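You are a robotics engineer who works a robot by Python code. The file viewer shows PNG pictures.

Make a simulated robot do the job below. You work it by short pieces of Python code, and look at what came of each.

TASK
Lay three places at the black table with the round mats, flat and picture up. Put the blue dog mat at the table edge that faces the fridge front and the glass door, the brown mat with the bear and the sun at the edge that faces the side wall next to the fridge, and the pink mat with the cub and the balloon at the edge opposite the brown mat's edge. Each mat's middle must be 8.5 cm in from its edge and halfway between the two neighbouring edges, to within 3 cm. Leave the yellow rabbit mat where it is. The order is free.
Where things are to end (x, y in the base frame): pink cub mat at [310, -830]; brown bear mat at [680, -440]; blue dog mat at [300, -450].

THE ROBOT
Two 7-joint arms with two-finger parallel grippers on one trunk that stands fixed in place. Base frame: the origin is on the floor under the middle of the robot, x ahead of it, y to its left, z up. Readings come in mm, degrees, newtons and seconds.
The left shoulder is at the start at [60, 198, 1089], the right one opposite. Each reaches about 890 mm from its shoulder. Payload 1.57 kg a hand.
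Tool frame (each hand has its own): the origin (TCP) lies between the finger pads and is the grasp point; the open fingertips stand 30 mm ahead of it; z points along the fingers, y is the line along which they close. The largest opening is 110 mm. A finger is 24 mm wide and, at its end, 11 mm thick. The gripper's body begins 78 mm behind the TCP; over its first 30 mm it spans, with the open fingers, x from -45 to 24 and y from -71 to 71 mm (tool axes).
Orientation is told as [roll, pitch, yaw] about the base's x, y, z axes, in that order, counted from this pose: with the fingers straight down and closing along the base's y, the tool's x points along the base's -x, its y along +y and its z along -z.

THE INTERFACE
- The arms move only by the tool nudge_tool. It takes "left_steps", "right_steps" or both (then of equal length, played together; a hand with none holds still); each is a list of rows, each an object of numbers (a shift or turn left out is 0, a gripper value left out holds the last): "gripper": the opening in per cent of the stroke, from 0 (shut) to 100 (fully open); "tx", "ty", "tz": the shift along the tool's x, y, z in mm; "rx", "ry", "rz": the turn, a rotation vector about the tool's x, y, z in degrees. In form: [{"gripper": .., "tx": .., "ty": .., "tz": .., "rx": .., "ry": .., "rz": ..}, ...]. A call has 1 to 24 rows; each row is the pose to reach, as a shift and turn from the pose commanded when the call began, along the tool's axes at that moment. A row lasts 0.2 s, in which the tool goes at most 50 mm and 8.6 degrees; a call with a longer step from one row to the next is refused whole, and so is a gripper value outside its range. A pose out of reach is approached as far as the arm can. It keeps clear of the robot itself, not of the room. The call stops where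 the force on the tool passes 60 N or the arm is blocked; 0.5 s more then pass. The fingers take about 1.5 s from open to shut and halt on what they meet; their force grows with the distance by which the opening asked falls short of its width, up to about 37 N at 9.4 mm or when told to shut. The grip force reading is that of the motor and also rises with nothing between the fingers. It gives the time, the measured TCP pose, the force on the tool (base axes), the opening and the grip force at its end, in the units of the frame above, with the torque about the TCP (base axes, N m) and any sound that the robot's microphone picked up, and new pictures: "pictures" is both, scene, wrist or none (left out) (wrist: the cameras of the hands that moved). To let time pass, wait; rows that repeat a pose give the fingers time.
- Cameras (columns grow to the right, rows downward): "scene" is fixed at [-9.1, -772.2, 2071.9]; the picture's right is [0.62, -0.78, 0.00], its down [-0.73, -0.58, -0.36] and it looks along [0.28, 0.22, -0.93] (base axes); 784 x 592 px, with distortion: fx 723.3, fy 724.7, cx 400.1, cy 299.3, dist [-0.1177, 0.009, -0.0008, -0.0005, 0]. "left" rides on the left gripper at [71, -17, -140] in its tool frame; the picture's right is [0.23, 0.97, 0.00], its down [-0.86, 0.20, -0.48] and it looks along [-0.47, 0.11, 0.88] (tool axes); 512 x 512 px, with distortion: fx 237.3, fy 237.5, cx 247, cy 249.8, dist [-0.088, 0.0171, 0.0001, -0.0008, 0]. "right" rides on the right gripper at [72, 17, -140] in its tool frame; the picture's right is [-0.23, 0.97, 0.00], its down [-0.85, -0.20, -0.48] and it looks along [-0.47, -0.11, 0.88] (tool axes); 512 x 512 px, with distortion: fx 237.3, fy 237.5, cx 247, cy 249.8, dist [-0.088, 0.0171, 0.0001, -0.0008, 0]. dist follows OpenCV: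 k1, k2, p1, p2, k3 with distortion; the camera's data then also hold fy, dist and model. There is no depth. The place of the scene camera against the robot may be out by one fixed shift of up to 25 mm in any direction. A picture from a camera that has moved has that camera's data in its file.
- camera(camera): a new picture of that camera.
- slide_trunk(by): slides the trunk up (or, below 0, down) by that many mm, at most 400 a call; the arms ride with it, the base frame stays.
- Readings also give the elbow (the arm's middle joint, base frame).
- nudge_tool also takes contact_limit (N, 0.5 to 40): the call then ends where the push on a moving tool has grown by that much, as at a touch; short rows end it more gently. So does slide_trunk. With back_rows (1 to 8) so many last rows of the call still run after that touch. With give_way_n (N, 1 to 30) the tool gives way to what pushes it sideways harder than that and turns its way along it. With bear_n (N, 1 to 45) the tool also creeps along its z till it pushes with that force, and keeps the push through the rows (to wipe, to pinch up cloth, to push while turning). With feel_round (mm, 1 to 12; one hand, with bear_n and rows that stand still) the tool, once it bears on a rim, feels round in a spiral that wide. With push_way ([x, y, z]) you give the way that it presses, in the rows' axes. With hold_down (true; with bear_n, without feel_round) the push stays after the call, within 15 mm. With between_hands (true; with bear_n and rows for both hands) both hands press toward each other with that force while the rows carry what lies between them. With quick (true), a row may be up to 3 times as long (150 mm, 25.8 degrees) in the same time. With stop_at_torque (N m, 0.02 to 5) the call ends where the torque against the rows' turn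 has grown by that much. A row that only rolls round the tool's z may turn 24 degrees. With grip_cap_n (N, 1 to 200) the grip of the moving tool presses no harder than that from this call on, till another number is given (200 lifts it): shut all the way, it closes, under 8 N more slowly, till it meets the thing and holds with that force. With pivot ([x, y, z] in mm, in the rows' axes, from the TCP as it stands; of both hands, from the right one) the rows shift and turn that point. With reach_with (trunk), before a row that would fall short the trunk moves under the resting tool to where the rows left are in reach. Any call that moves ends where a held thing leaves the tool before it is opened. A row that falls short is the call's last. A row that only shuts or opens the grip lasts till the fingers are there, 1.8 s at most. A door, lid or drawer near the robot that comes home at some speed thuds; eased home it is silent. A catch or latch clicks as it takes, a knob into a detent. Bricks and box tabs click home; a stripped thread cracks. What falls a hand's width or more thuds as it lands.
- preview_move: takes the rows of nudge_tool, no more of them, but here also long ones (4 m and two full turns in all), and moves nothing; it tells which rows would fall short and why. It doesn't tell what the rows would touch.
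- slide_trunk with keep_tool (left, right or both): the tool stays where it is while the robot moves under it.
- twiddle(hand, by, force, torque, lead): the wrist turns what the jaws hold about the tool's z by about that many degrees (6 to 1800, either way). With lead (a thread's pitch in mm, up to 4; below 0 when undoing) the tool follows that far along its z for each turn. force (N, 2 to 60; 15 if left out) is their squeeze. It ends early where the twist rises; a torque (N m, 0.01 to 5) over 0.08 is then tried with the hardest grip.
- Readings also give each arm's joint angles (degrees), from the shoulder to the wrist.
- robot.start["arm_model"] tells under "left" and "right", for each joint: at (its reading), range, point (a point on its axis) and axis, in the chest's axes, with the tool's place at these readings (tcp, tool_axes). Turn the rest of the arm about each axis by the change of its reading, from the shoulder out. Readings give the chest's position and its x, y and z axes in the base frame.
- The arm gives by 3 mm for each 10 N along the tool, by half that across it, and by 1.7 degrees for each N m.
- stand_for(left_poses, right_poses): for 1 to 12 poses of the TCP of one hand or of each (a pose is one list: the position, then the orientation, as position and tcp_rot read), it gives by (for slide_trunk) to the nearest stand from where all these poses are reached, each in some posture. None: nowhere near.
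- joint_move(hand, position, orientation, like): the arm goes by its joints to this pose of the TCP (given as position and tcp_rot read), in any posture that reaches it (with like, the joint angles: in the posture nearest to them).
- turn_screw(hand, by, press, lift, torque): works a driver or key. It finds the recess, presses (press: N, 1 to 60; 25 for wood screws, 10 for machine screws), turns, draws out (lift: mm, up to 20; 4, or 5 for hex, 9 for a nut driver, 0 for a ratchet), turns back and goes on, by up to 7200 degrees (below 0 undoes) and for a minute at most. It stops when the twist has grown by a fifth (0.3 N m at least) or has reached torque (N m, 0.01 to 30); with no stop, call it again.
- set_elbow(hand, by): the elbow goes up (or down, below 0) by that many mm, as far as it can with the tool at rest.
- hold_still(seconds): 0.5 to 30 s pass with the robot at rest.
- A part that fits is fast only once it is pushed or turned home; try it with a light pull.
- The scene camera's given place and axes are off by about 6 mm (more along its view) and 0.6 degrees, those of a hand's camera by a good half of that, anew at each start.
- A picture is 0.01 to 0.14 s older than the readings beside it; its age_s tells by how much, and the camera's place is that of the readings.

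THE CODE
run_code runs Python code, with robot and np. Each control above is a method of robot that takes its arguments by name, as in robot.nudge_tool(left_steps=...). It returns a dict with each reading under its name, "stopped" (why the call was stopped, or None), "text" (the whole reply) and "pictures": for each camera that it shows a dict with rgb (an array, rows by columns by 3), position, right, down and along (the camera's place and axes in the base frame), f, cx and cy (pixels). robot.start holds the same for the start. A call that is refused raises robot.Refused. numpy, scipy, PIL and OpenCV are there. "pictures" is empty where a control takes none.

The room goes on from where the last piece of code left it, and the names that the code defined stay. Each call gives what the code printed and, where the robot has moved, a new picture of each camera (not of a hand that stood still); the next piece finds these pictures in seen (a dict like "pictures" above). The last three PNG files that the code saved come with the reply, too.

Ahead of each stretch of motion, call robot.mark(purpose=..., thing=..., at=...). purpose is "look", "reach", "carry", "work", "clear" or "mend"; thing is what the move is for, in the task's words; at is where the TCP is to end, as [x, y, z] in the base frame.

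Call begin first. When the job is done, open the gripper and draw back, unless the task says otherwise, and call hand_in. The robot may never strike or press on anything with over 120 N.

Request:
begin()

```text
The code runs in /workdir/runs/start0.
clock: 0.0
left_position: [458.9, -60.8, 956.5]
left_tcp_rot: [0.0, 0.0, 0.0]
left_wrist_force: [-1.0, -0.3, 0.4]
left_ft_torque: [0.01, -0.01, 0.0]
left_grip_width: 110.2
left_gripper_force: 0.0
left_joint angles: [-38.3, 38.0, -3.9, 95.5, -16.2, 59.3, 44.8]
left_elbow: [234.1, 147.9, 1341.7]
right_position: [400.8, -481.0, 937.0]
right_tcp_rot: [0.1, 0.0, -0.1]
right_wrist_force: [0.5, -0.6, -0.3]
right_ft_torque: [0.01, 0.0, 0.0]
right_grip_width: 110.2
right_gripper_force: 0.0
right_joint angles: [27.8, 11.1, -7.4, 104.5, -18.5, 54.1, -25.4]
right_elbow: [137.2, -345.0, 1349.2]
trunk travel left (down, up): [-537.0, 53.0]
chest position: [1.4, -1.4, 1088.6]
chest axes: [[1.0, -0.0002, -0.0015], [0.0002, 1.0, 0.0013], [0.0015, -0.0013, 1.0]]
at 0 s; pictures: scene, right, left
```

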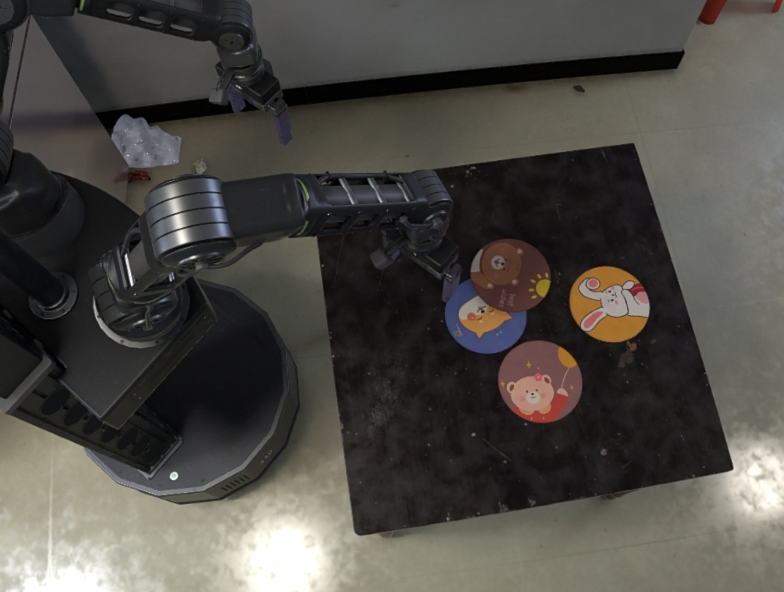

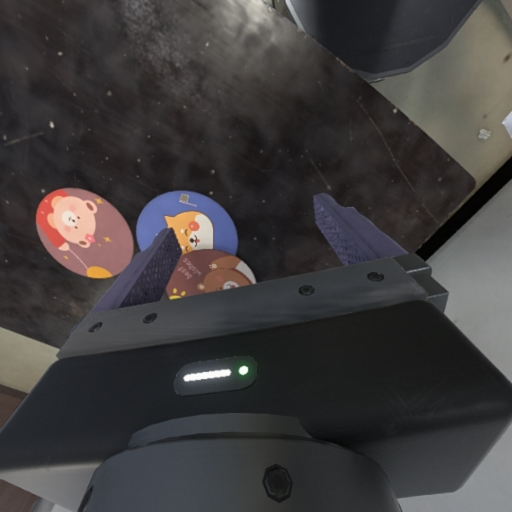

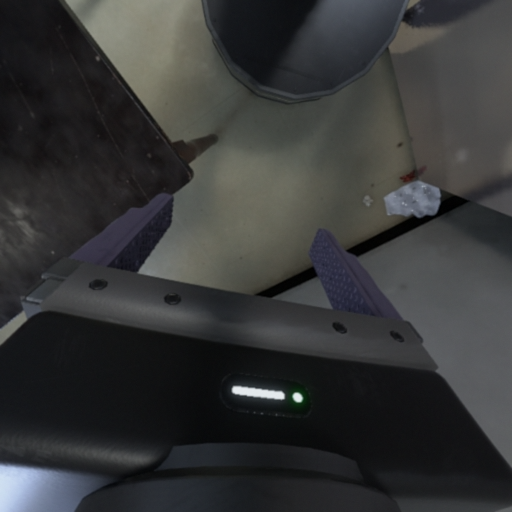

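```python
import cv2, json
from PIL import Image
S=robot.start
print(S.keys())
for k,p in S['pictures'].items():
    print(k,{a:b for a,b in p.items() if a!='rgb'})
print(json.dumps(S['arm_model'],default=str))
def save(img,name,box=None,s=3):
    if box: img=img[box[1]:box[3],box[0]:box[2]]
    Image.fromarray(cv2.resize(img,None,fx=s,fy=s,interpolation=cv2.INTER_CUBIC)).save(name)
save(S['pictures']['scene']['rgb'],'a.png',(420,220,680,440),4)
save(S['pictures']['scene']['rgb'],'b.png',(290,120,760,560),2.5)
save(S['pictures']['right']['rgb'],'c.png',(0,0,512,400),2.5)
```

```text
dict_keys(['stopped', 'text', 'clock', 'left_position', 'left_tcp_rot', 'left_wrist_force', 'left_ft_torque', 'left_grip_width', 'left_gripper_force', 'left_joint angles', 'left_elbow', 'right_position', 'right_tcp_rot', 'right_wrist_force', 'right_ft_torque', 'right_grip_width', 'right_gripper_force', 'right_joint angles', 'right_elbow', 'trunk travel left (down, up)', 'chest position', 'chest axes', 'pictures', 'arm_model'])
scene {'position': array([  -9.1, -772.2, 2071.9]), 'right': array([ 0.6212, -0.7837,  0.    ]), 'down': array([-0.732 , -0.5802, -0.3572]), 'along': array([ 0.2799,  0.2219, -0.934 ]), 'f': 723.3, 'cx': 400.1, 'cy': 299.3, 'fy': 724.7, 'dist': array([-0.1177,  0.009 , -0.0008, -0.0005,  0.    ]), 'model': 'radial', 'age_s': 0.02}
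right {'position': array([ 328.5, -463.3, 1075.9]), 'right': array([0.2285, 0.9736, 0.0017]), 'down': array([ 0.8552, -0.2015,  0.4775]), 'along': array([ 0.4652, -0.1077, -0.8786]), 'f': 237.3, 'cx': 247.0, 'cy': 249.8, 'fy': 237.5, 'dist': array([-0.088 ,  0.0171,  0.0001, -0.0008,  0.    ]), 'model': 'radial', 'age_s': 0.043}
left {'position': array([ 387.1,  -76.7, 1096.6]), 'right': array([-2.293e-01,  9.734e-01, -8.000e-04]), 'down': array([0.8548, 0.2017, 0.4783]), 'along': array([ 0.4657,  0.1089, -0.8782]), 'f': 237.3, 'cx': 247.0, 'cy': 249.8, 'fy': 237.5, 'dist': array([-0.088 ,  0.0171,  0.0001, -0.0008,  0.    ]), 'model': 'radial', 'age_s': 0.043}
{"left": {"at": [-38.3, 37.99, -3.92, 95.46, -16.24, 59.3, 44.83], "range": [[-129.0, 129.0], [-84.0, 118.0], [-147.0, 147.0], [2.0, 147.0], [-164.0, 164.0], [-81.0, 81.0], [-172.0, 172.0]], "point": [[58.6, 144.7, -150.4], [58.4, 199.8, 0.1], [102.9, 191.8, 80.6], [230.6, 150.7, 253.3], [315.7, 80.4, 228.7], [454.9, -58.0, 113.2], [455.1, -58.1, 43.1]], "axis": [[-0.0014, 0.3441, 0.9389], [0.6201, 0.7369, -0.2691], [-0.4817, 0.0869, -0.872], [0.5763, 0.781, -0.2405], [-0.6113, 0.6074, 0.5074], [0.705, 0.7092, 0.0005], [-0.003, 0.0022, 1.0]], "slides": [false, false, false, false, false, false, false], "tcp": [455.7, -58.5, -129.9], "tool_axes": [[-1.0, 0.0, -0.003], [0.0, 1.0, -0.0022], [0.003, -0.0022, -1.0]]}, "right": {"at": [27.85, 11.15, -7.37, 104.52, -18.51, 54.08, -25.36], "range": [[-129.0, 129.0], [-84.0, 118.0], [-147.0, 147.0], [2.0, 147.0], [-164.0, 164.0], [-81.0, 81.0], [-172.0, 172.0]], "point": [[58.6, -142.3, -150.1], [58.4, -197.0, 0.6], [74.1, -235.8, 83.0], [139.5, -343.3, 261.7], [231.3, -399.5, 226.8], [398.2, -478.8, 93.6], [398.4, -478.9, 23.6]], "axis": [[0.0014, 0.3417, -0.9398], [0.4667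, 0.831, 0.3028], [0.1696, -0.4201, 0.8915], [0.5741, 0.7774, 0.2571], [0.7329, -0.3479, -0.5847], [0.4285, 0.9035, -0.0005], [0.0021, -0.0015, -1.0]], "slides": [false, false, false, false, false, false, false], "tcp": [398.7, -479.1, -149.4], "tool_axes": [[-1.0, 0.0002, -0.0021], [0.0002, 1.0, -0.0015], [0.0021, -0.0015, -1.0]]}}
at 0 s; pictures: a.png, b.png, c.png
```

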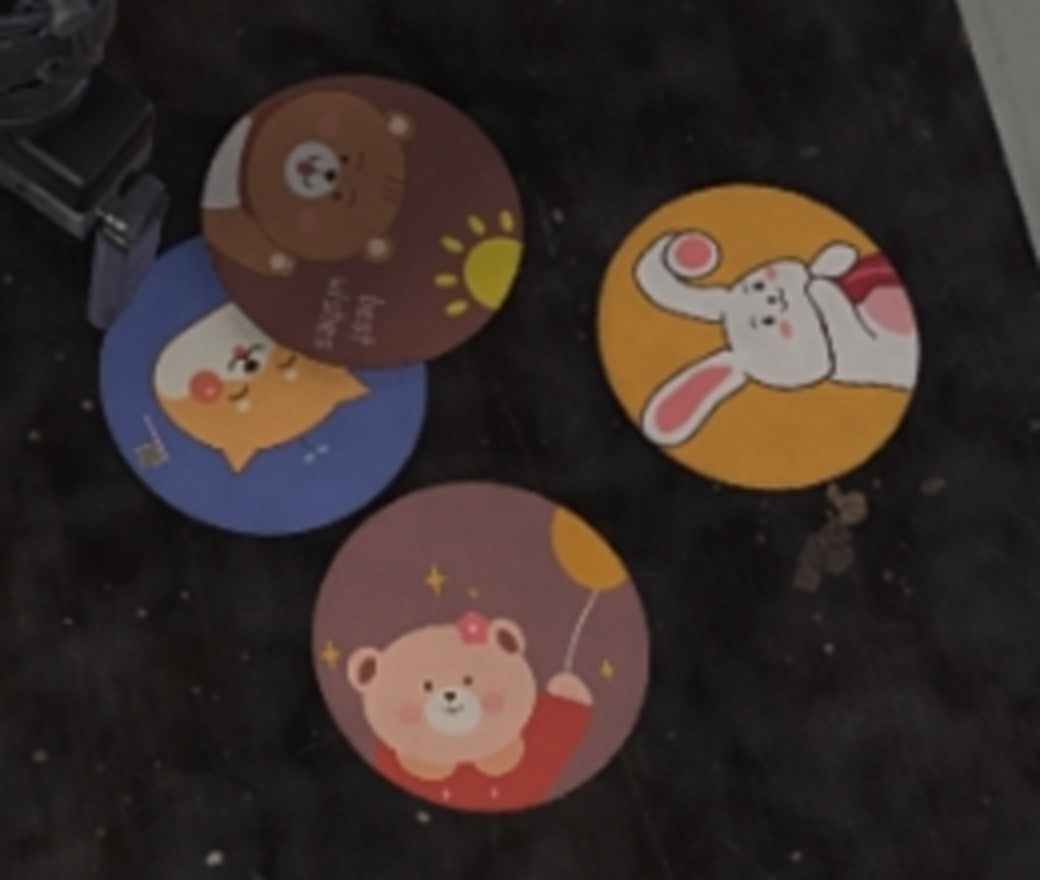

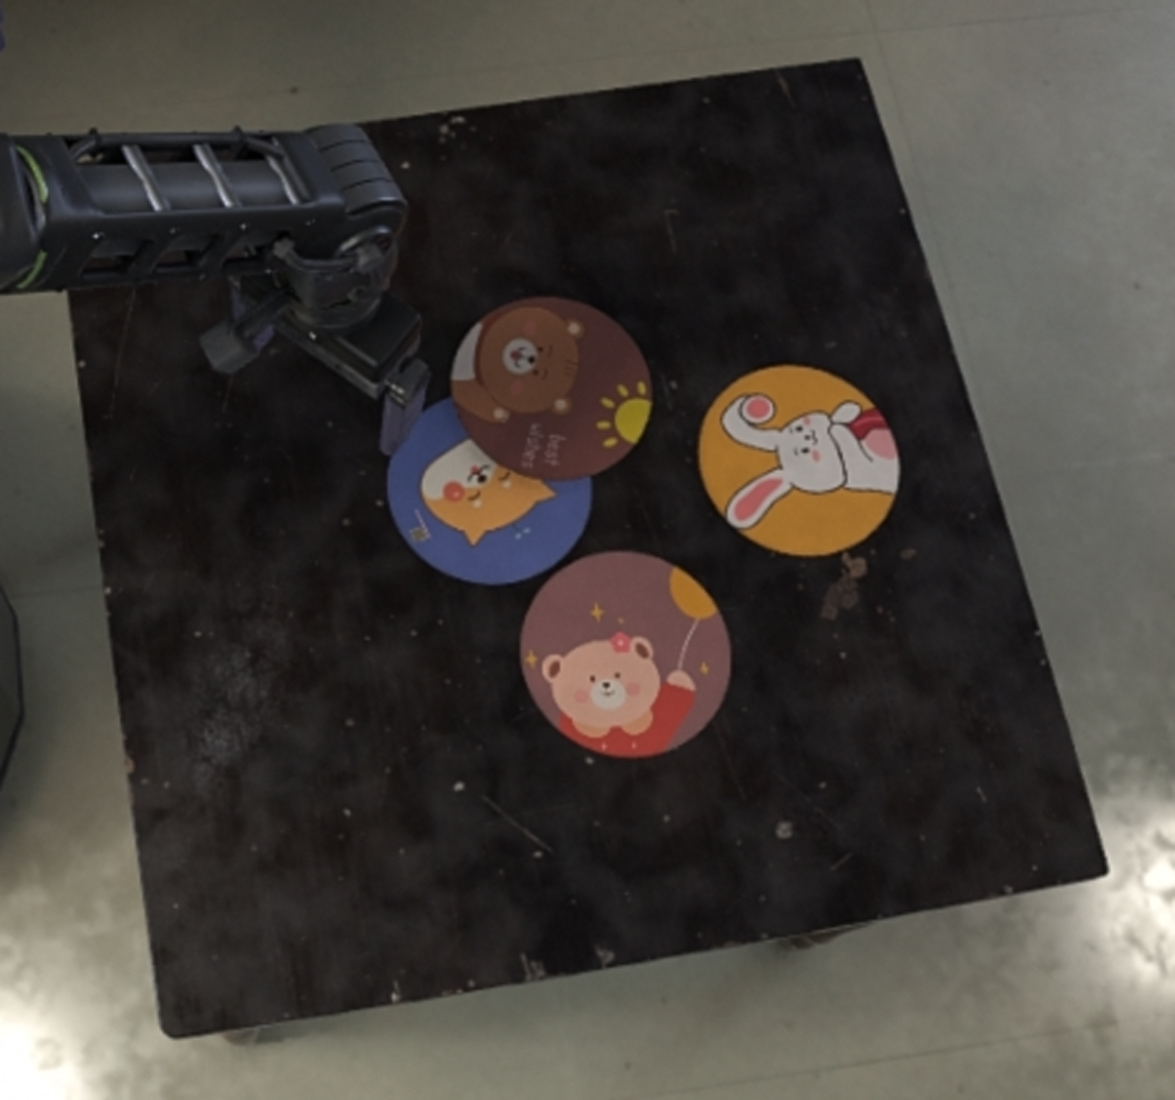

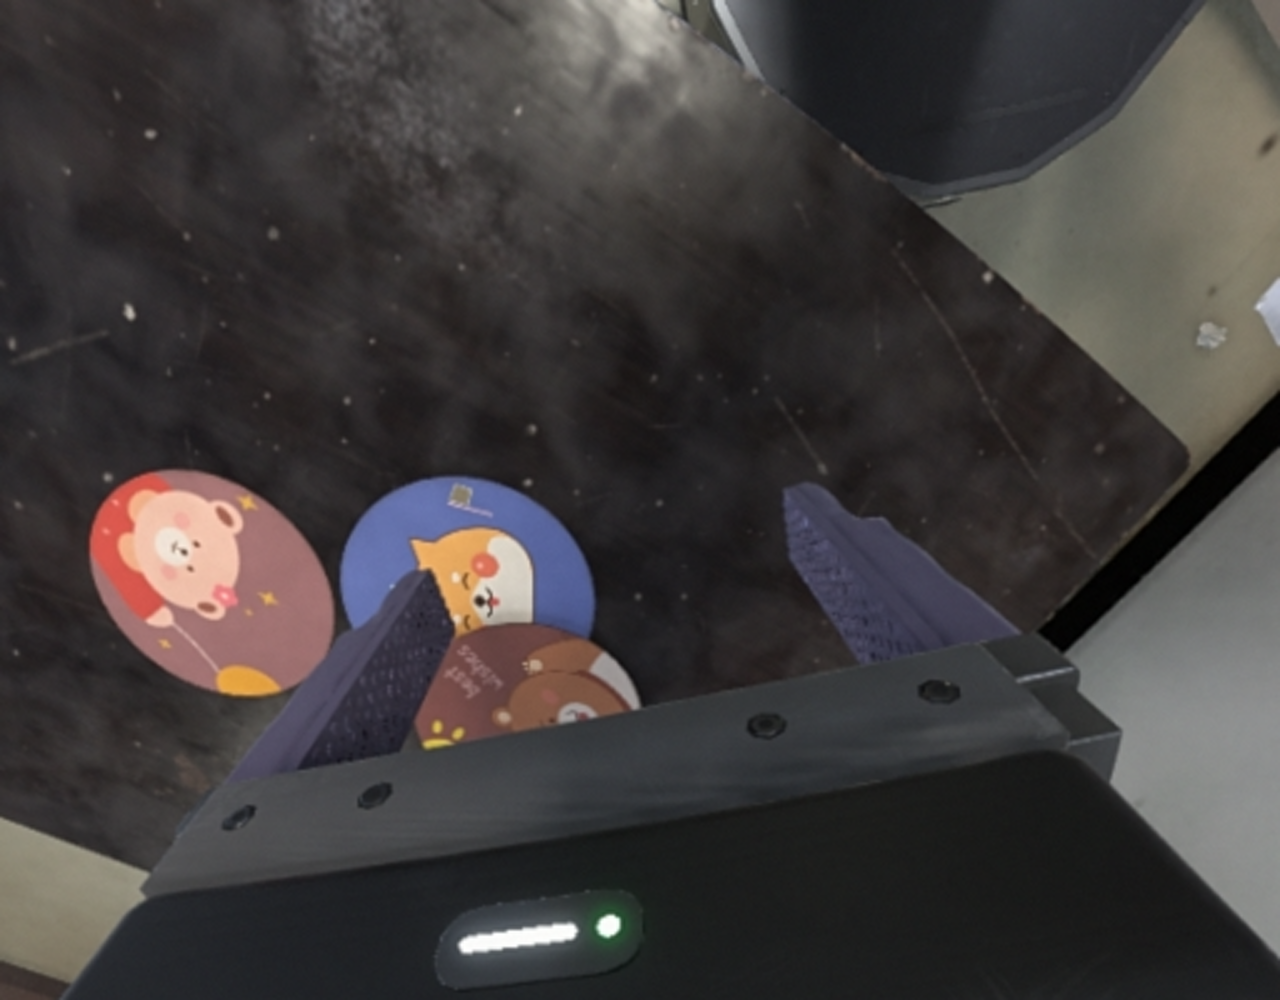

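```python
def ray(p,uv):
    K=np.array([[p['f'],0,p['cx']],[0,p.get('fy',p['f']),p['cy']],[0,0,1.]])
    uv=np.array(uv,float).reshape(-1,1,2)
    n=cv2.undistortPointsIter(uv,K,np.array(p['dist'],float),None,None,(3,100,1e-9)).reshape(-1,2)
    d=n[:,:1]*p['right']+n[:,1:]*p['down']+p['along']
    return d/np.linalg.norm(d,axis=1,keepdims=True)
def onz(p,uv,z):
    d=ray(p,uv); o=np.array(p['position'])
    return o+d*((z-o[2])/d[:,2:])
def proj(p,X):
    X=np.array(X,float).reshape(-1,3)-p['position']
    c=np.c_[X@p['right'],X@p['down'],X@p['along']]
    K=np.array([[p['f'],0,p['cx']],[0,p.get('fy',p['f']),p['cy']],[0,0,1.]])
    return cv2.projectPoints(c,np.zeros(3),np.zeros(3),K,np.array(p['dist'],float))[0].reshape(-1,2)
def tri(obs):
    A=np.zeros((3,3));b=np.zeros(3);L=[]
    for p,uv in obs:
        d=ray(p,uv)[0];M=np.eye(3)-np.outer(d,d);A+=M;b+=M@p['position'];L.append((M,p['position']))
    X=np.linalg.solve(A,b)
    return X,[round(float(np.linalg.norm(M@(X-o))),1) for M,o in L]
np.set_printoptions(precision=1,suppress=True)
sc=S['pictures']['scene'];rc=S['pictures']['right'];lc=S['pictures']['left']
A=lambda u,v:(420+(u+.5)/4-.5,220+(v+.5)/4-.5)
B=lambda u,v:(290+(u+.5)/2.5-.5,120+(v+.5)/2.5-.5)
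C=lambda u,v:((u+.5)/2.5-.5,(v+.5)/2.5-.5)
for a,c in [((451,697),(176,549)),((214,857),(129,311)),((151,455),(461,495)),((205,387),(485,566)),((473,628),(224,596)),((435,580),(268,599)),((331,654),(248,502)),((281,263),(535,666))]:
    print(tri([(sc,A(*a)),(rc,C(*c))]))
print('corner',tri([(rc,C(1192,462)),(lc,(193,175))]))
for z in (700,720,740,750):
    print(z,onz(sc,[B(860,58),B(1110,875),B(165,1040),B(68,295)],z))
```

```text
(array([ 394. , -769.8,  733.6]), [3.5, 3.5])
(array([ 263.6, -724.6,  728.9]), [4.5, 4.5])
(array([ 409.5, -582.7,  714.2]), [2.2, 2.2])
(array([ 456.5, -583. ,  714.9]), [0.2, 0.2])
(array([ 431.6, -759.2,  728.6]), [1.7, 1.7])
(array([ 441. , -731. ,  726.9]), [1.2, 1.2])
(array([ 378.7, -712.1,  725.4]), [2.8, 2.8])
(array([ 535.2, -573.3,  717. ]), [1.8, 1.8])
corner (array([ 474.7, -139.6,  738.9]), [2.3, 2.3])
700 [[ 1025.4  -625.5   700. ]
 [  526.  -1166.9   700. ]
 [  -10.3  -669.6   700. ]
 [  401.8  -223.1   700. ]]
720 [[ 1010.3  -627.6   720. ]
 [  518.2 -1161.1   720. ]
 [  -10.2  -671.1   720. ]
 [  395.8  -231.1   720. ]]
740 [[  995.2  -629.7   740. ]
 [  510.4 -1155.4   740. ]
 [  -10.2  -672.6   740. ]
 [  389.8  -239.1   740. ]]
750 [[  987.7  -630.8   750. ]
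 [  506.5 -1152.5   750. ]
 [  -10.2  -673.3   750. ]
 [  386.8  -243.1   750. ]]
at 0 s; pictures: none, as the robot has not moved
```

```python
def topview(p,z,x0=-50,x1=1050,y0=-1200,y1=-100,s=1.0):
    # image: col = (y1-y)*s , row=(x1-x)*s
    cols=np.arange(int((y1-y0)*s));rows=np.arange(int((x1-x0)*s))
    cc,rr=np.meshgrid(cols,rows)
    X=np.c_[x1-rr.ravel()/s,y1-cc.ravel()/s,np.full(cc.size,z)]-p['position']
    w=X@p['along'];a=X@p['right']/w;b=X@p['down']/w
    k1,k2,p1,p2,k3=p['dist'];r2=a*a+b*b;f=1+k1*r2+k2*r2*r2
    u=(a*f+2*p1*a*b+p2*(r2+2*a*a))*p['f']+p['cx'];v=(b*f+p1*(r2+2*b*b)+2*p2*a*b)*p['fy']+p['cy']
    u[w<=0]=-10
    return cv2.remap(p['rgb'],u.reshape(cc.shape).astype('f4'),v.reshape(cc.shape).astype('f4'),cv2.INTER_CUBIC)
goal={'pink':np.array([310,-830.]),'brown':np.array([680,-440.]),'blue':np.array([300,-450.])}
def gam(t,g=0.65): return (255*(t/255.)**g).astype('u1')
def showtop(p,z,name):
    t=gam(topview(p,z))
    for k,g in goal.items():
        cv2.circle(t,(int(-100-g[1]),int(1050-g[0])),80,(0,255,0),1);cv2.circle(t,(int(-100-g[1]),int(1050-g[0])),2,(0,255,0),-1)
    Image.fromarray(t).save(name)
showtop(sc,725,'a.png');showtop(rc,725,'b.png');showtop(lc,725,'c.png')
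```

```text
at 0 s; pictures: a.png, b.png, c.png
```

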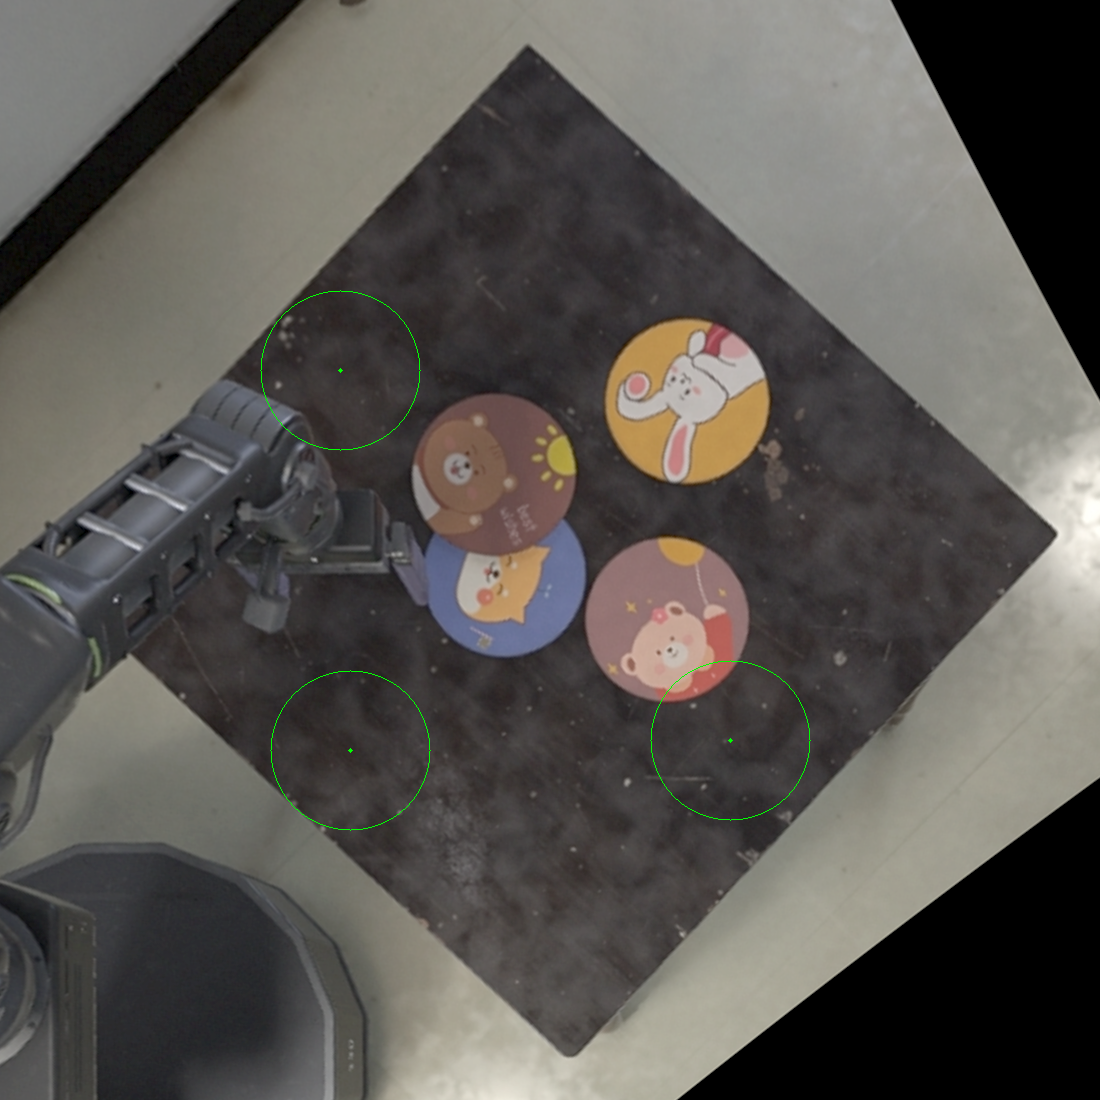

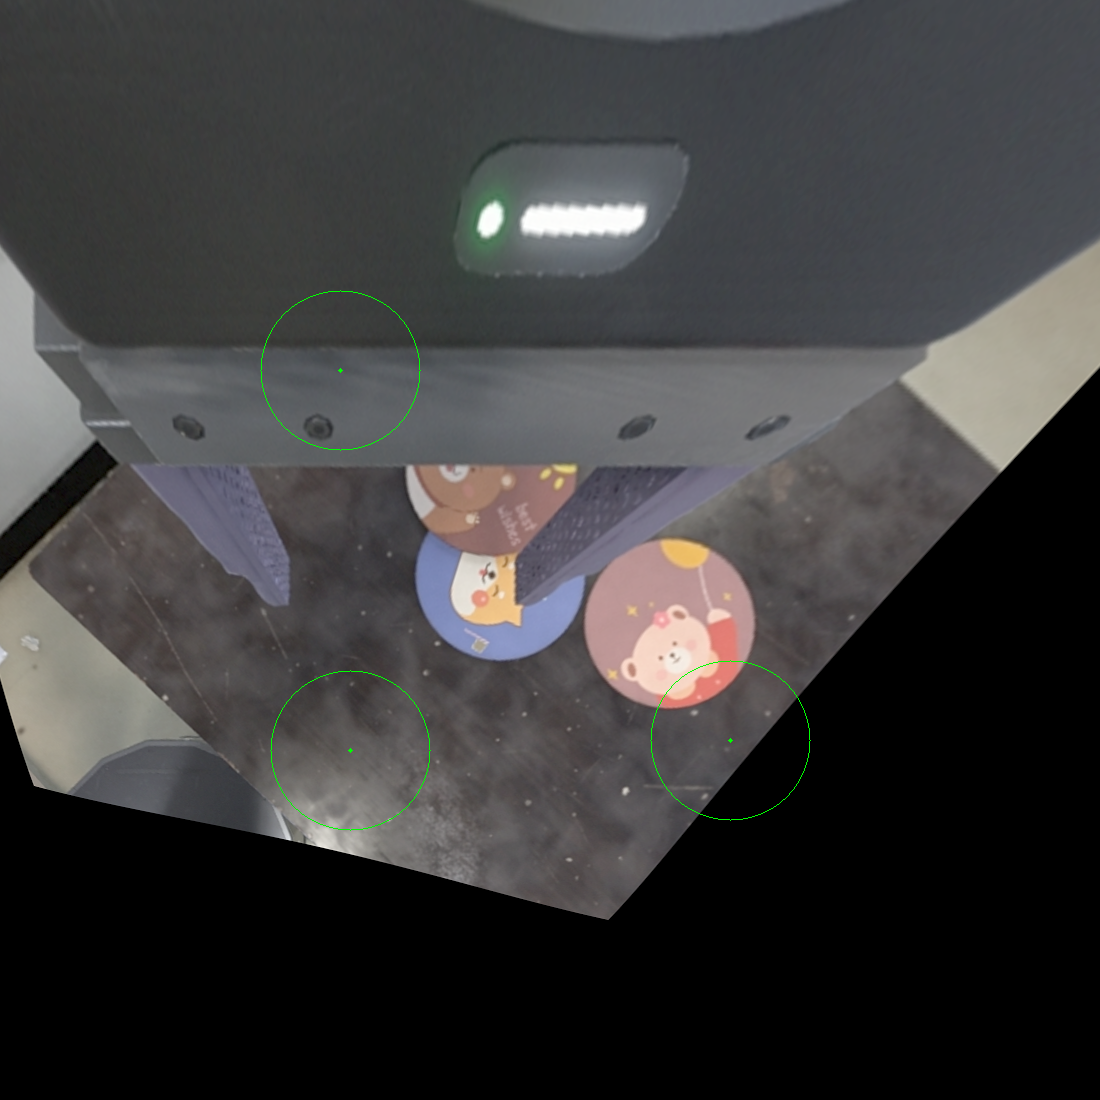

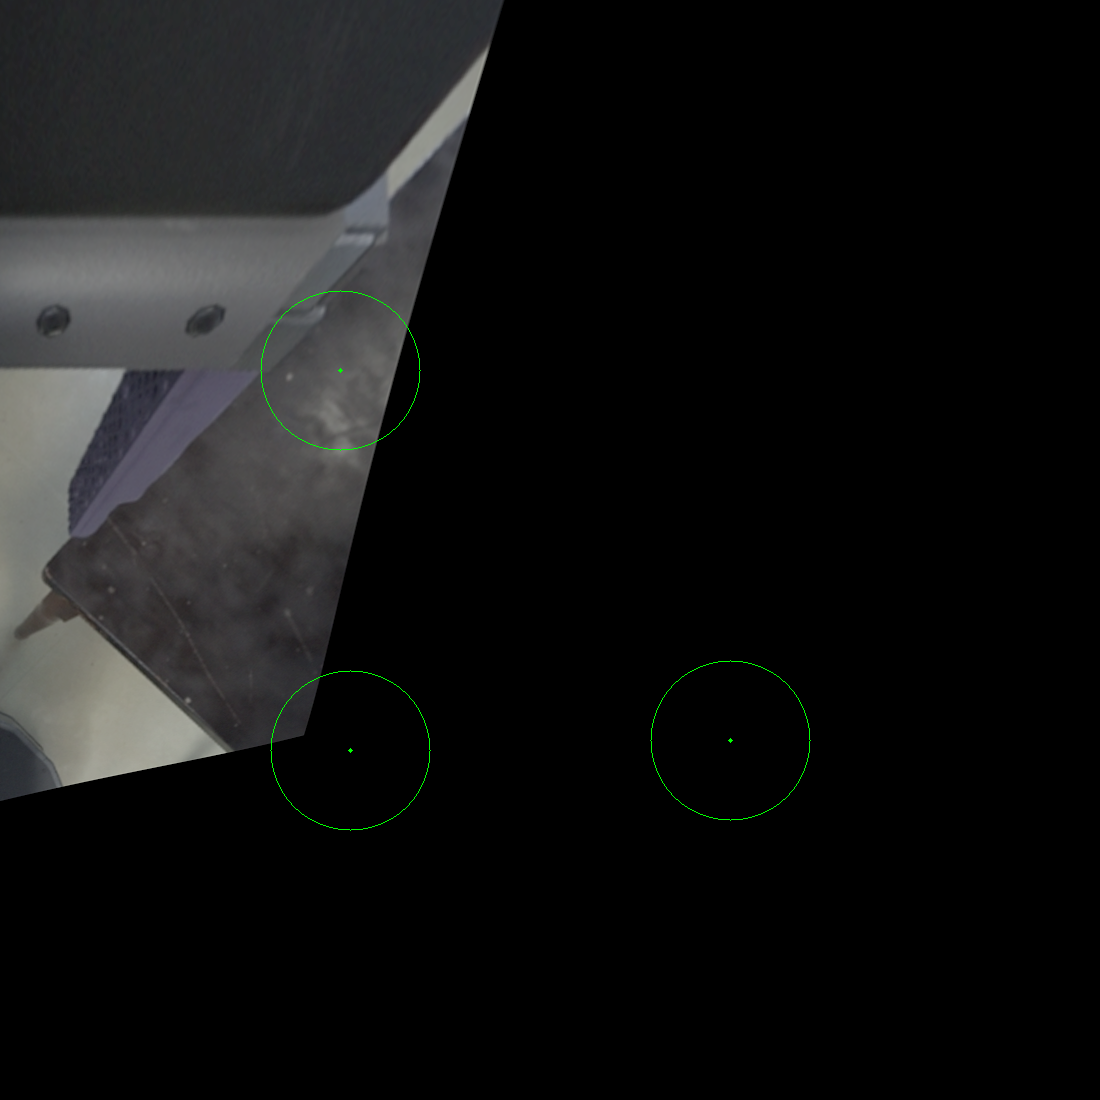

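```python
from scipy.optimize import least_squares
from scipy.spatial.transform import Rotation as Rot
T=lambda p,c,r,z=725:proj(p,[1050-r,-100-c,z])[0]
obs=[]
for a,c in [((451,697),(176,549)),((214,857),(129,311)),((151,455),(461,495)),((205,387),(485,566)),((473,628),(224,596)),((435,580),(268,599)),((331,654),(248,502))]:
    obs.append({'s':A(*a),'r':C(*c)})
obs.append({'s':T(sc,183,696),'r':C(988,277),'l':T(lc,188,700)})
obs.append({'s':T(sc,278,385),'l':T(lc,290,377)})
obs.append({'s':T(sc,573,849),'r':T(rc,569,859)})
obs.append({'s':T(sc,533,794),'r':T(rc,528,802)})
obs.append({'s':T(sc,764,705),'r':T(rc,768,713)})
obs.append({'r':C(1099,449),'l':T(lc,111,590)})
cams={'s':sc,'r':rc,'l':lc}
def adj(p,v):
    R=Rot.from_rotvec(np.radians(v[3:6])).as_matrix();q=dict(p)
    q['position']=p['position']+v[:3]
    for k in('right','down','along'):q[k]=R@p[k]
    return q
dz=[3,0,3,3,3,3,3,0,0,0,0,0,0]
def res(v):
    cs={k:adj(cams[k],v[1+6*i:7+6*i]) for i,k in enumerate('srl')}
    r=[v[1:4]/13,v[4:7]/.4,v[7:10]/2.5,v[10:13]/.25,v[13:16]/2.5,v[16:19]/.25]
    for j,o in enumerate(obs):
        X=[v[19+2*j],v[20+2*j],v[0]+dz[j]]
        for k,uv in o.items(): r.append((proj(cs[k],X)[0]-uv)/.5)
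    return np.concatenate(r)
v0=np.r_[735,np.zeros(18),np.concatenate([onz(cams[list(o)[0]],list(o.values())[0],735)[0,:2] for o in obs])]
f=least_squares(res,v0);print(f.x[:19],f.cost,np.sqrt(np.linalg.inv(f.jac.T@f.jac)[0,0]))
ZT=f.x[0];vs=f.x[1:7]
sc2=adj(sc,vs)
showtop(sc2,ZT,'a.png')
def fitcircle(p,c,z,r=80,w=7,free=True,ang=None,dbg=False):
    from scipy.ndimage import map_coordinates
    img=p['rgb'].astype(float);c=np.array(c,float)
    for it in range(3):
        pts=[]
        for a in np.radians(np.arange(0,360,3) if ang is None else ang):
            rs=np.arange(r-w,r+w+.01,.25);d=np.array([np.cos(a),np.sin(a)])
            uv=proj(p,np.c_[c+rs[:,None]*d,np.full(len(rs),z)])
            if uv.min()<1 or uv[:,0].max()>img.shape[1]-2 or uv[:,1].max()>img.shape[0]-2: continue
            pr=np.stack([map_coordinates(img[...,k],[uv[:,1],uv[:,0]],order=1) for k in range(3)],1)
            g=np.linalg.norm(pr[8:]-pr[:-8],axis=1);i=g.argmax()
            if g[i]>8: pts.append(c+rs[i+4]*d)
        pts=np.array(pts)
        ff=least_squares(lambda v:np.linalg.norm(pts-v[:2],axis=1)-(v[2] if free else r),np.r_[c,r],loss='cauchy',f_scale=.7)
        c=ff.x[:2]
    return ff.x,int((abs(ff.fun)<1.5).sum())
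mats={}
for k,(c,r) in {'brown':(494,474),'blue':(505,576),'pink':(667,619),'yellow':(688,401)}.items():
    c0=onz(sc2,T(sc,c,r),ZT+3)[0,:2]
    o=fitcircle(sc2,c0,ZT+3);mats[k]=o[0][:2];print(k,c0,o)
print(onz(sc2,[B(861,57),B(1111,875),B(164,1041),B(68,295)],ZT), onz(adj(rc,f.x[7:13]),C(1198,460),ZT))
```

```text
[743.6   1.7   7.8  -3.3   0.4   0.1  -0.3  -0.1  -1.    1.5   0.1  -0.1
   0.2  -0.    0.7  -1.4   0.1   0.   -0. ] 10.350673508385198 3.4370915306118737
brown [ 566.3 -583.4] (array([ 565.5, -583. ,   79.8]), 115)
blue [ 466.1 -593.7] (array([ 467.4, -592.6,   79.8]), 74)
pink [ 422.6 -752.5] (array([ 422.4, -752.2,   80. ]), 118)
yellow [ 636.2 -774.3] (array([ 636.4, -773.2,   79.9]), 117)
[[  991.8  -619.4   743.6]
 [  504.5 -1138.9   743.6]
 [  -10.7  -655.8   743.6]
 [  391.7  -225.8   743.6]] [[ 475.4 -137.8  743.6]]
at 0 s; pictures: a.png
```

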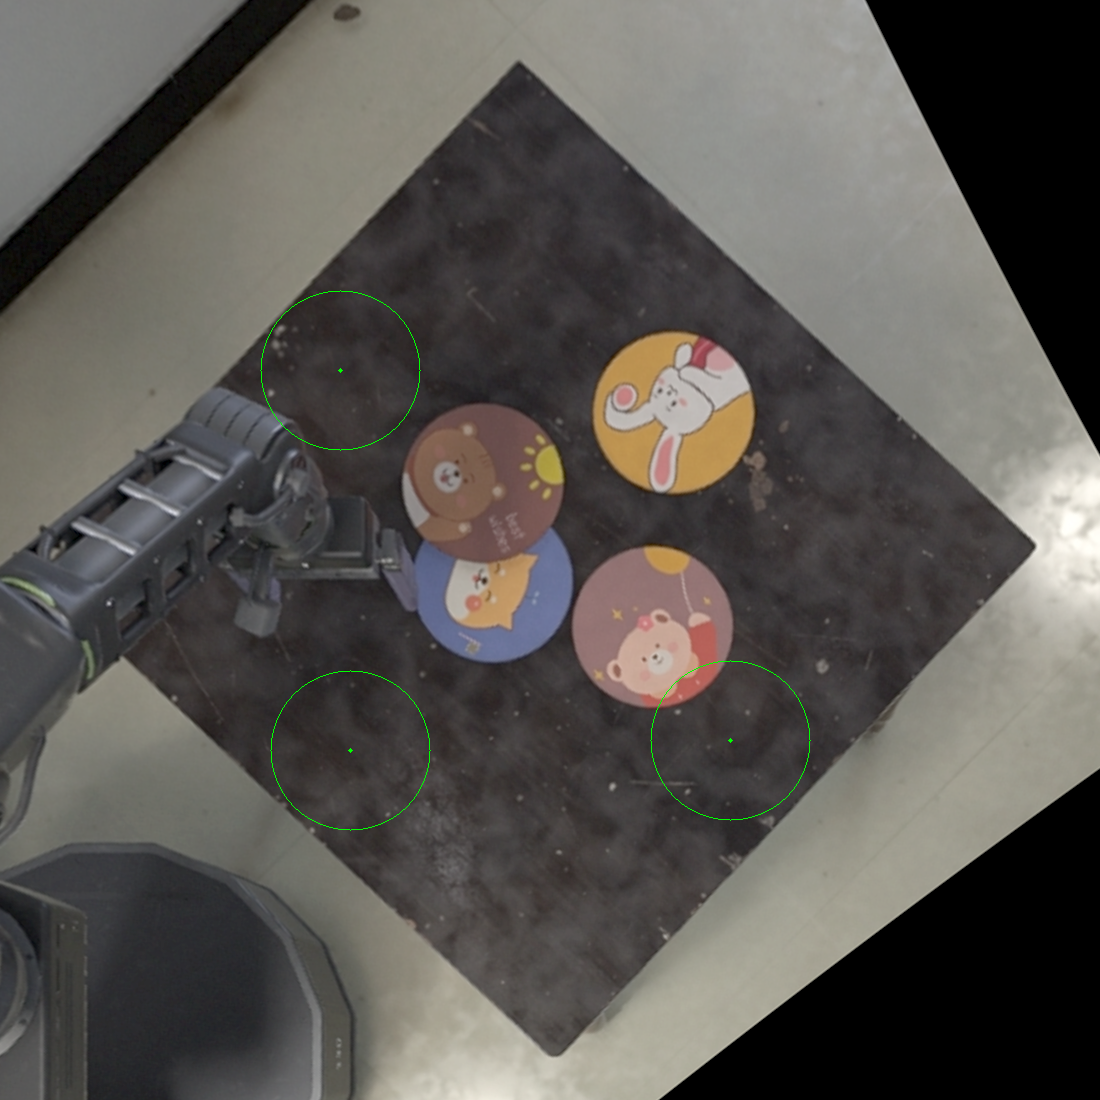

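```python
R0=np.diag([-1.,1,-1])
def RM(rpy): return Rot.from_euler('xyz',rpy,degrees=True).as_matrix()@R0
def tcp_from_tip(tip,rpy): return np.array(tip,float)-30*RM(rpy)[:,2]
last=S
def cur(): return np.array(last['right_position'],float),RM(last['right_tcp_rot'])
def tipnow():
    p,R=cur();return p+30*R[:,2]
def row(p,R,g=None,base=None):
    p0,Rc=base or cur();t=Rc.T@(np.array(p)-p0);r=np.degrees(Rot.from_matrix(Rc.T@R).as_rotvec())
    d=dict(tx=t[0],ty=t[1],tz=t[2],rx=r[0],ry=r[1],rz=r[2])
    if g is not None:d['gripper']=g
    return {k:float(v) for k,v in d.items()}
def ease(n):
    s=np.arange(1,n+1)/n;return s*s*(3-2*s)
def curve(p1,rpy,n,g=None,up0=0,up1=0):
    p0,Rc=cur();p1=np.array(p1,float);R1=Rc if rpy is None else RM(rpy);rv=Rot.from_matrix(Rc.T@R1).as_rotvec()
    a=p0+[0,0,up0] if up0 else p0+(p1-p0)/3
    b=p1+[0,0,up1] if up1 else p0+(p1-p0)*2/3
    ss=np.arange(1,n+1)/n if (up0 and up1) else ease(n)
    return [row((1-s)**3*p0+3*s*(1-s)**2*a+3*s*s*(1-s)*b+s**3*p1,Rc@Rot.from_rotvec(rv*(s*s*(3-2*s) if (up0 and up1) else s)).as_matrix(),g) for s in ss]
tg={'brown':np.array([677,-441.]),'blue':np.array([298,-454.]),'pink':np.array([308,-832.])}
oB=[0,-20,-25];offB=np.array([39,8.])
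poses=[(np.r_[mats['brown']+offB,775],oB),(np.r_[mats['brown']+offB,748],oB),(np.r_[tg['brown']+offB,748],oB),(np.r_[tg['brown']+offB,790],oB),
(np.r_[mats['blue'],748],[0,0,-40]),(np.r_[tg['blue'],748],[0,0,-40]),(np.r_[mats['pink'],748],[0,-20,-60]),(np.r_[tg['pink'],748],[0,-20,-60])]
print(robot.preview_move(right_steps=[row(tcp_from_tip(t,o),RM(o)) for t,o in poses])['text'])
```

```text
every row is in reach
at 0 s; pictures: scene
```

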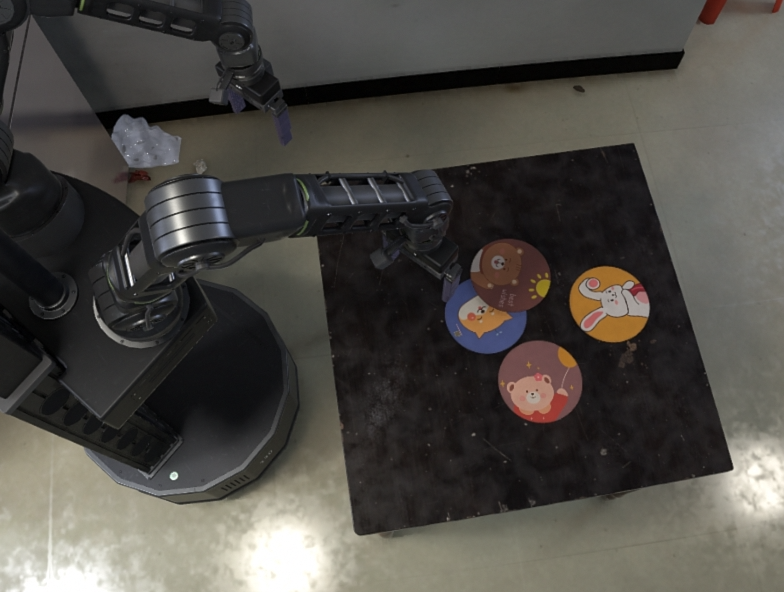

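```python
def go(rows,**k):
    global last
    last=robot.nudge_tool(right_steps=rows,**k)
    print('stop:',last['stopped'],'tcp',last['right_position'],last['right_tcp_rot'],'tip',tipnow(),'F',last['right_wrist_force'],'T',last['right_ft_torque'],'w',last['right_grip_width'],'t',last['clock'])
    return last
p=tcp_from_tip(np.r_[mats['brown']+offB,770],oB)
robot.mark(purpose='reach',thing='brown bear mat',at=tcp_from_tip(np.r_[mats['brown']+offB,750],oB).tolist())
print(go(curve(p,oB,10,g=35,up1=50))['text'])
```

```text
stop: None tcp [596.3, -571.7, 799.9] [-0.5, -19.9, -24.7] tip [ 605.5 -576.2  771.7] F [0.4, 0.1, -0.6] T [0.02, 0.01, 0.02] w 38.8 t 3.0
clock: 3.0
left_position: [459.3, -61.0, 956.7]
left_tcp_rot: [0.1, 0.1, 0.0]
left_wrist_force: [0.8, 0.1, 0.8]
left_ft_torque: [0.02, 0.03, -0.01]
left_grip_width: 110.2
left_gripper_force: 0.1
left_joint angles: [-38.3, 38.0, -3.9, 95.4, -16.2, 59.4, 44.8]
left_elbow: [234.1, 147.9, 1341.7]
right_position: [596.3, -571.7, 799.9]
right_tcp_rot: [-0.5, -19.9, -24.7]
right_wrist_force: [0.4, 0.1, -0.6]
right_ft_torque: [0.02, 0.01, 0.02]
right_grip_width: 38.8
right_gripper_force: 0.1
right_joint angles: [30.6, 48.5, -9.5, 68.6, -8.7, 31.8, -7.5]
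right_elbow: [272.9, -384.8, 1211.3]
right joints allow a turn about the tool's z of: [210.0, -190.0]
trunk travel left (down, up): [-537.0, 53.0]
chest position: [1.9, -1.6, 1088.6]
chest axes: [[1.0, 0.0, -0.0019], [0.0, 1.0, 0.0014], [0.0019, -0.0014, 1.0]]
at 3 s; pictures: scene, right
```

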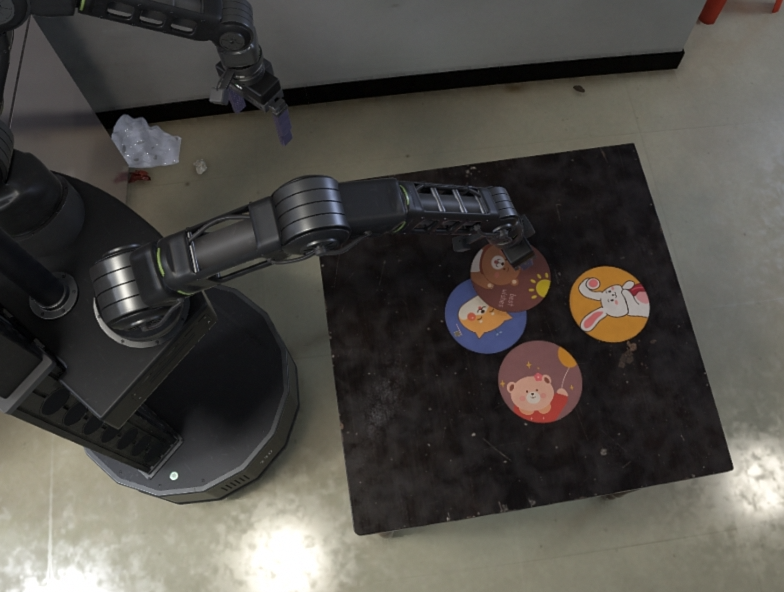

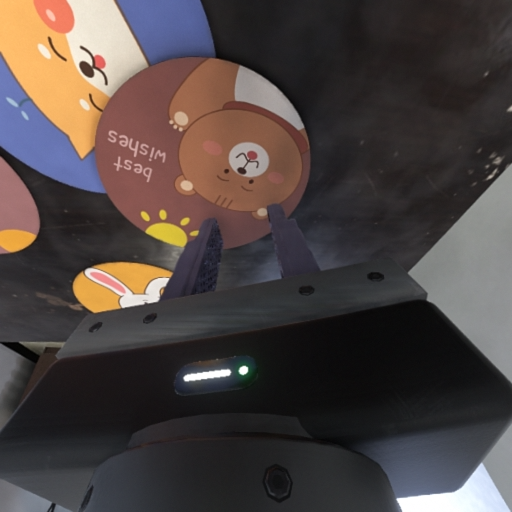

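```python
r1=seen['right']
for z in(740,744,748,752):print(z,fitcircle(r1,mats['brown'],z))
t=gam(topview(r1,747,400,750,-750,-400,2.5))
for s in(-1,1):
    q=tipnow()+s*25*cur()[1][:,1];cv2.circle(t,(int((-400-q[1])*2.5),int((750-q[0])*2.5)),12,(0,255,0),2)
Image.fromarray(t).save('a.png')
```

```text
740 (array([ 566.8, -585.9,   81.9]), 100)
744 (array([ 565.2, -584. ,   79.9]), 98)
748 (array([ 563.5, -582.2,   77.9]), 98)
752 (array([ 561.8, -580.3,   76. ]), 99)
at 3 s; pictures: a.png
```

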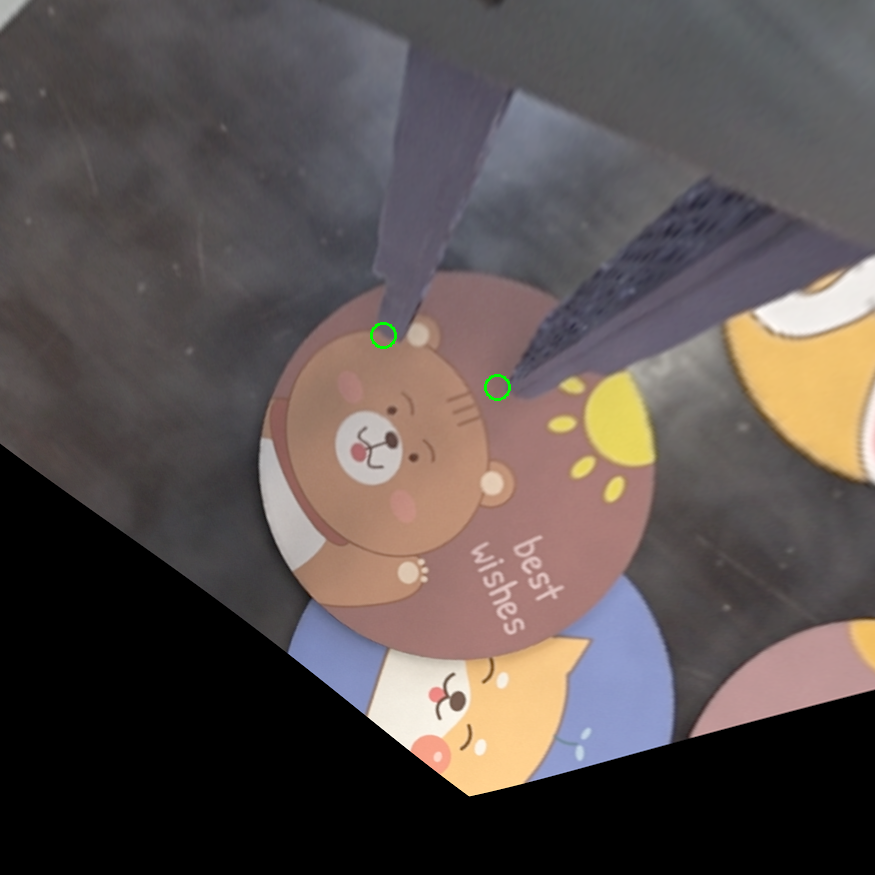

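```python
def touch(xy,o,zs,lim=2.5):
    return go([row(tcp_from_tip(np.r_[xy,z],o),RM(o)) for z in zs],contact_limit=lim)
r=touch(mats['brown']+offB,oB,[767,762,757,754]+list(np.arange(752,734,-1.5)))
```

```text
stop: stopped in row 6 (right hand): the force on the tool changed by as much as was asked; the commanded pose now lies on the row's line, as far along as the tool got tcp [594.7, -570.3, 781.3] [0.3, -20.0, -25.2] tip [ 604.1 -574.5  753.1] F [-0.2, -0.7, 1.9] T [-0.02, 0.02, -0.01] w 38.9 t 4.8
at 5 s; pictures: scene, right
```

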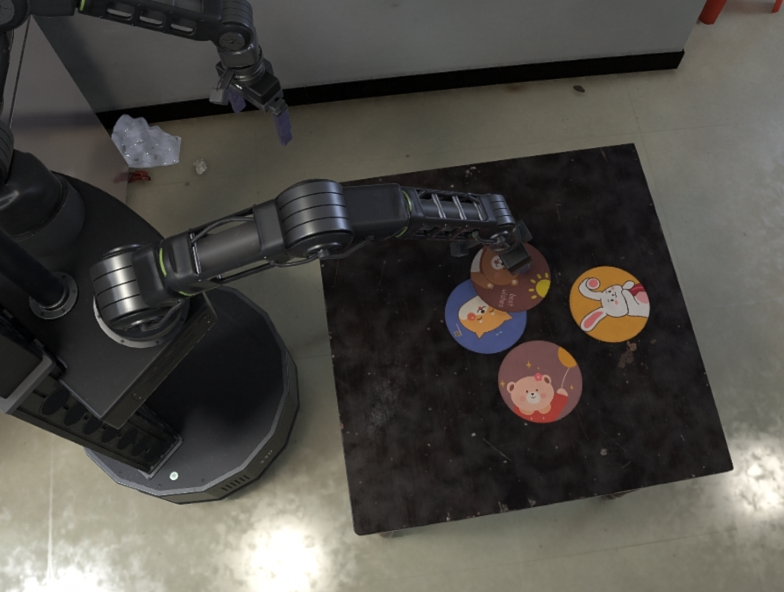

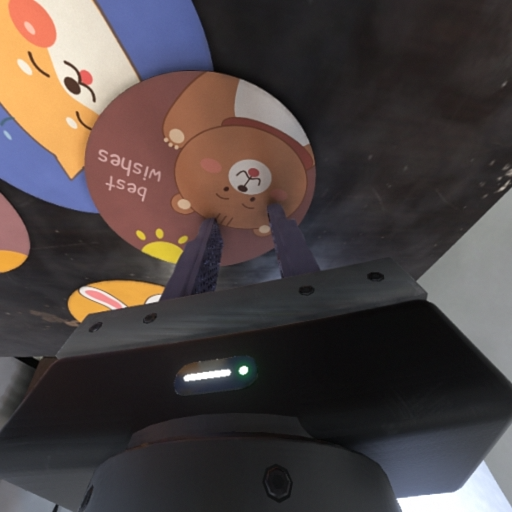

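```python
def slide(d,n,F=4,o=None):
    p0,Rc=cur()
    return go(curve(p0+np.r_[d,0],o,n),bear_n=F,push_way=(Rc.T@[0,0,-1.]).tolist())
dB=tg['brown']-np.array([565,-583.5]);pB0=cur()[0]
robot.mark(purpose='carry',thing='brown bear mat',at=(pB0+np.r_[dB,0]).tolist())
r=slide(dB*0.17,6);print(r['text'][-600:])
```

```text
stop: None tcp [612.6, -545.8, 781.9] [0.1, -20.0, -25.1] tip [ 621.9 -550.1  753.7] F [-3.0, -1.3, 7.1] T [-0.32, 0.12, -0.06] w 38.9 t 6.3
-38.3, 38.1, -3.9, 95.3, -16.2, 59.5, 44.8]
left_elbow: [234.1, 147.9, 1341.7]
right_position: [612.6, -545.8, 781.9]
right_tcp_rot: [0.1, -20.0, -25.1]
right_wrist_force: [-3.0, -1.3, 7.1]
right_ft_torque: [-0.32, 0.12, -0.06]
right_grip_width: 38.9
right_gripper_force: 0.3
right_joint angles: [27.6, 51.7, -10.8, 67.9, -8.8, 30.0, -3.9]
right_elbow: [289.1, -377.1, 1196.1]
right joints allow a turn about the tool's z of: [210.0, -190.0]
trunk travel left (down, up): [-537.0, 53.0]
chest position: [1.6, -1.3, 1088.6]
chest axes: [[1.0, 0.0, -0.0016], [0.0, 1.0, 0.0012], [0.0016, -0.0012, 1.0]]
at 6 s; pictures: scene, right
```

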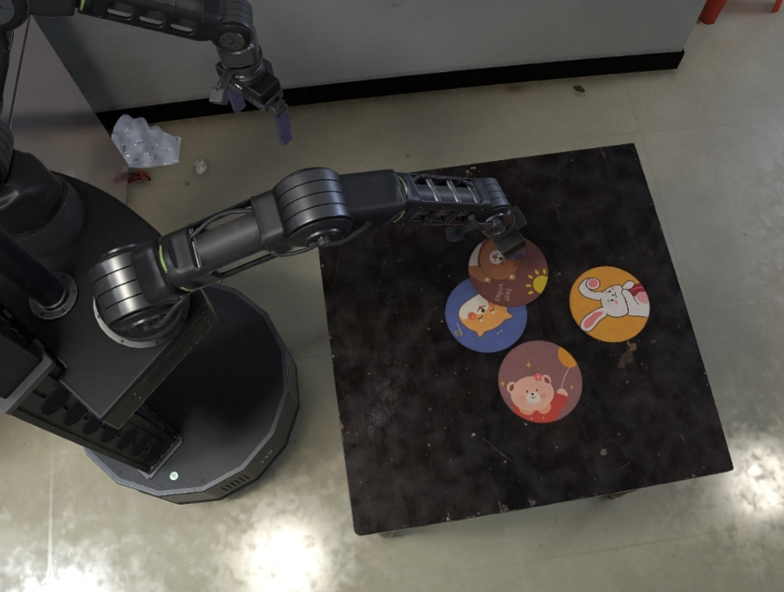

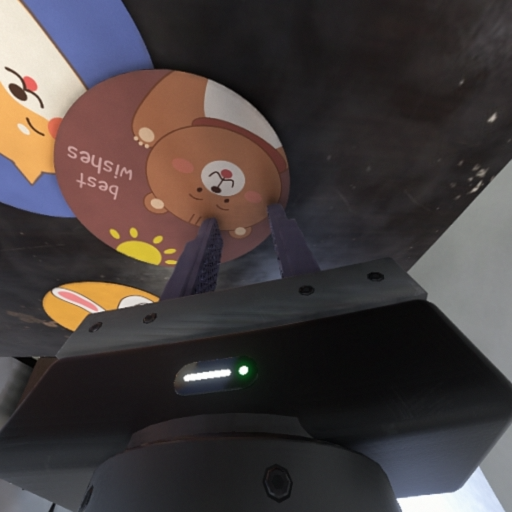

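```python
def look(c,z=745,name='a.png',half=25,w=10):
    p=seen['right'];o=fitcircle(p,c,z,w=w);print('fit',o);c=o[0][:2]
    x1,y1=c[0]+175,c[1]+175
    t=gam(topview(p,z,x1-350,x1,y1-350,y1,2.5))
    cv2.circle(t,(437,437),int(o[0][2]*2.5),(0,255,255),1)
    for s in(-1,1):
        q=tipnow()+s*half*cur()[1][:,1];cv2.circle(t,(int((y1-q[1])*2.5),int((x1-q[0])*2.5)),12,(0,255,0),2);print('finger r',np.linalg.norm(q[:2]-c))
    Image.fromarray(t).save(name);return c
cB=look([575,-575])
print(fitcircle(seen['scene'] and adj(seen['scene'],vs),cB,ZT+3),fitcircle(adj(seen['scene'],vs),mats['blue'],ZT+3))
save(gam(seen['right']['rgb']),'b.png',(30,50,350,290),3.5)
```

```text
fit (array([ 572.5, -573.5,   80.3]), 97)
finger r 38.84773779867074
finger r 75.62849949500335
(array([ 571.9, -573.1,   79.8]), 101) (array([ 469.5, -591.8,   79.9]), 90)
at 6 s; pictures: a.png, b.png
```

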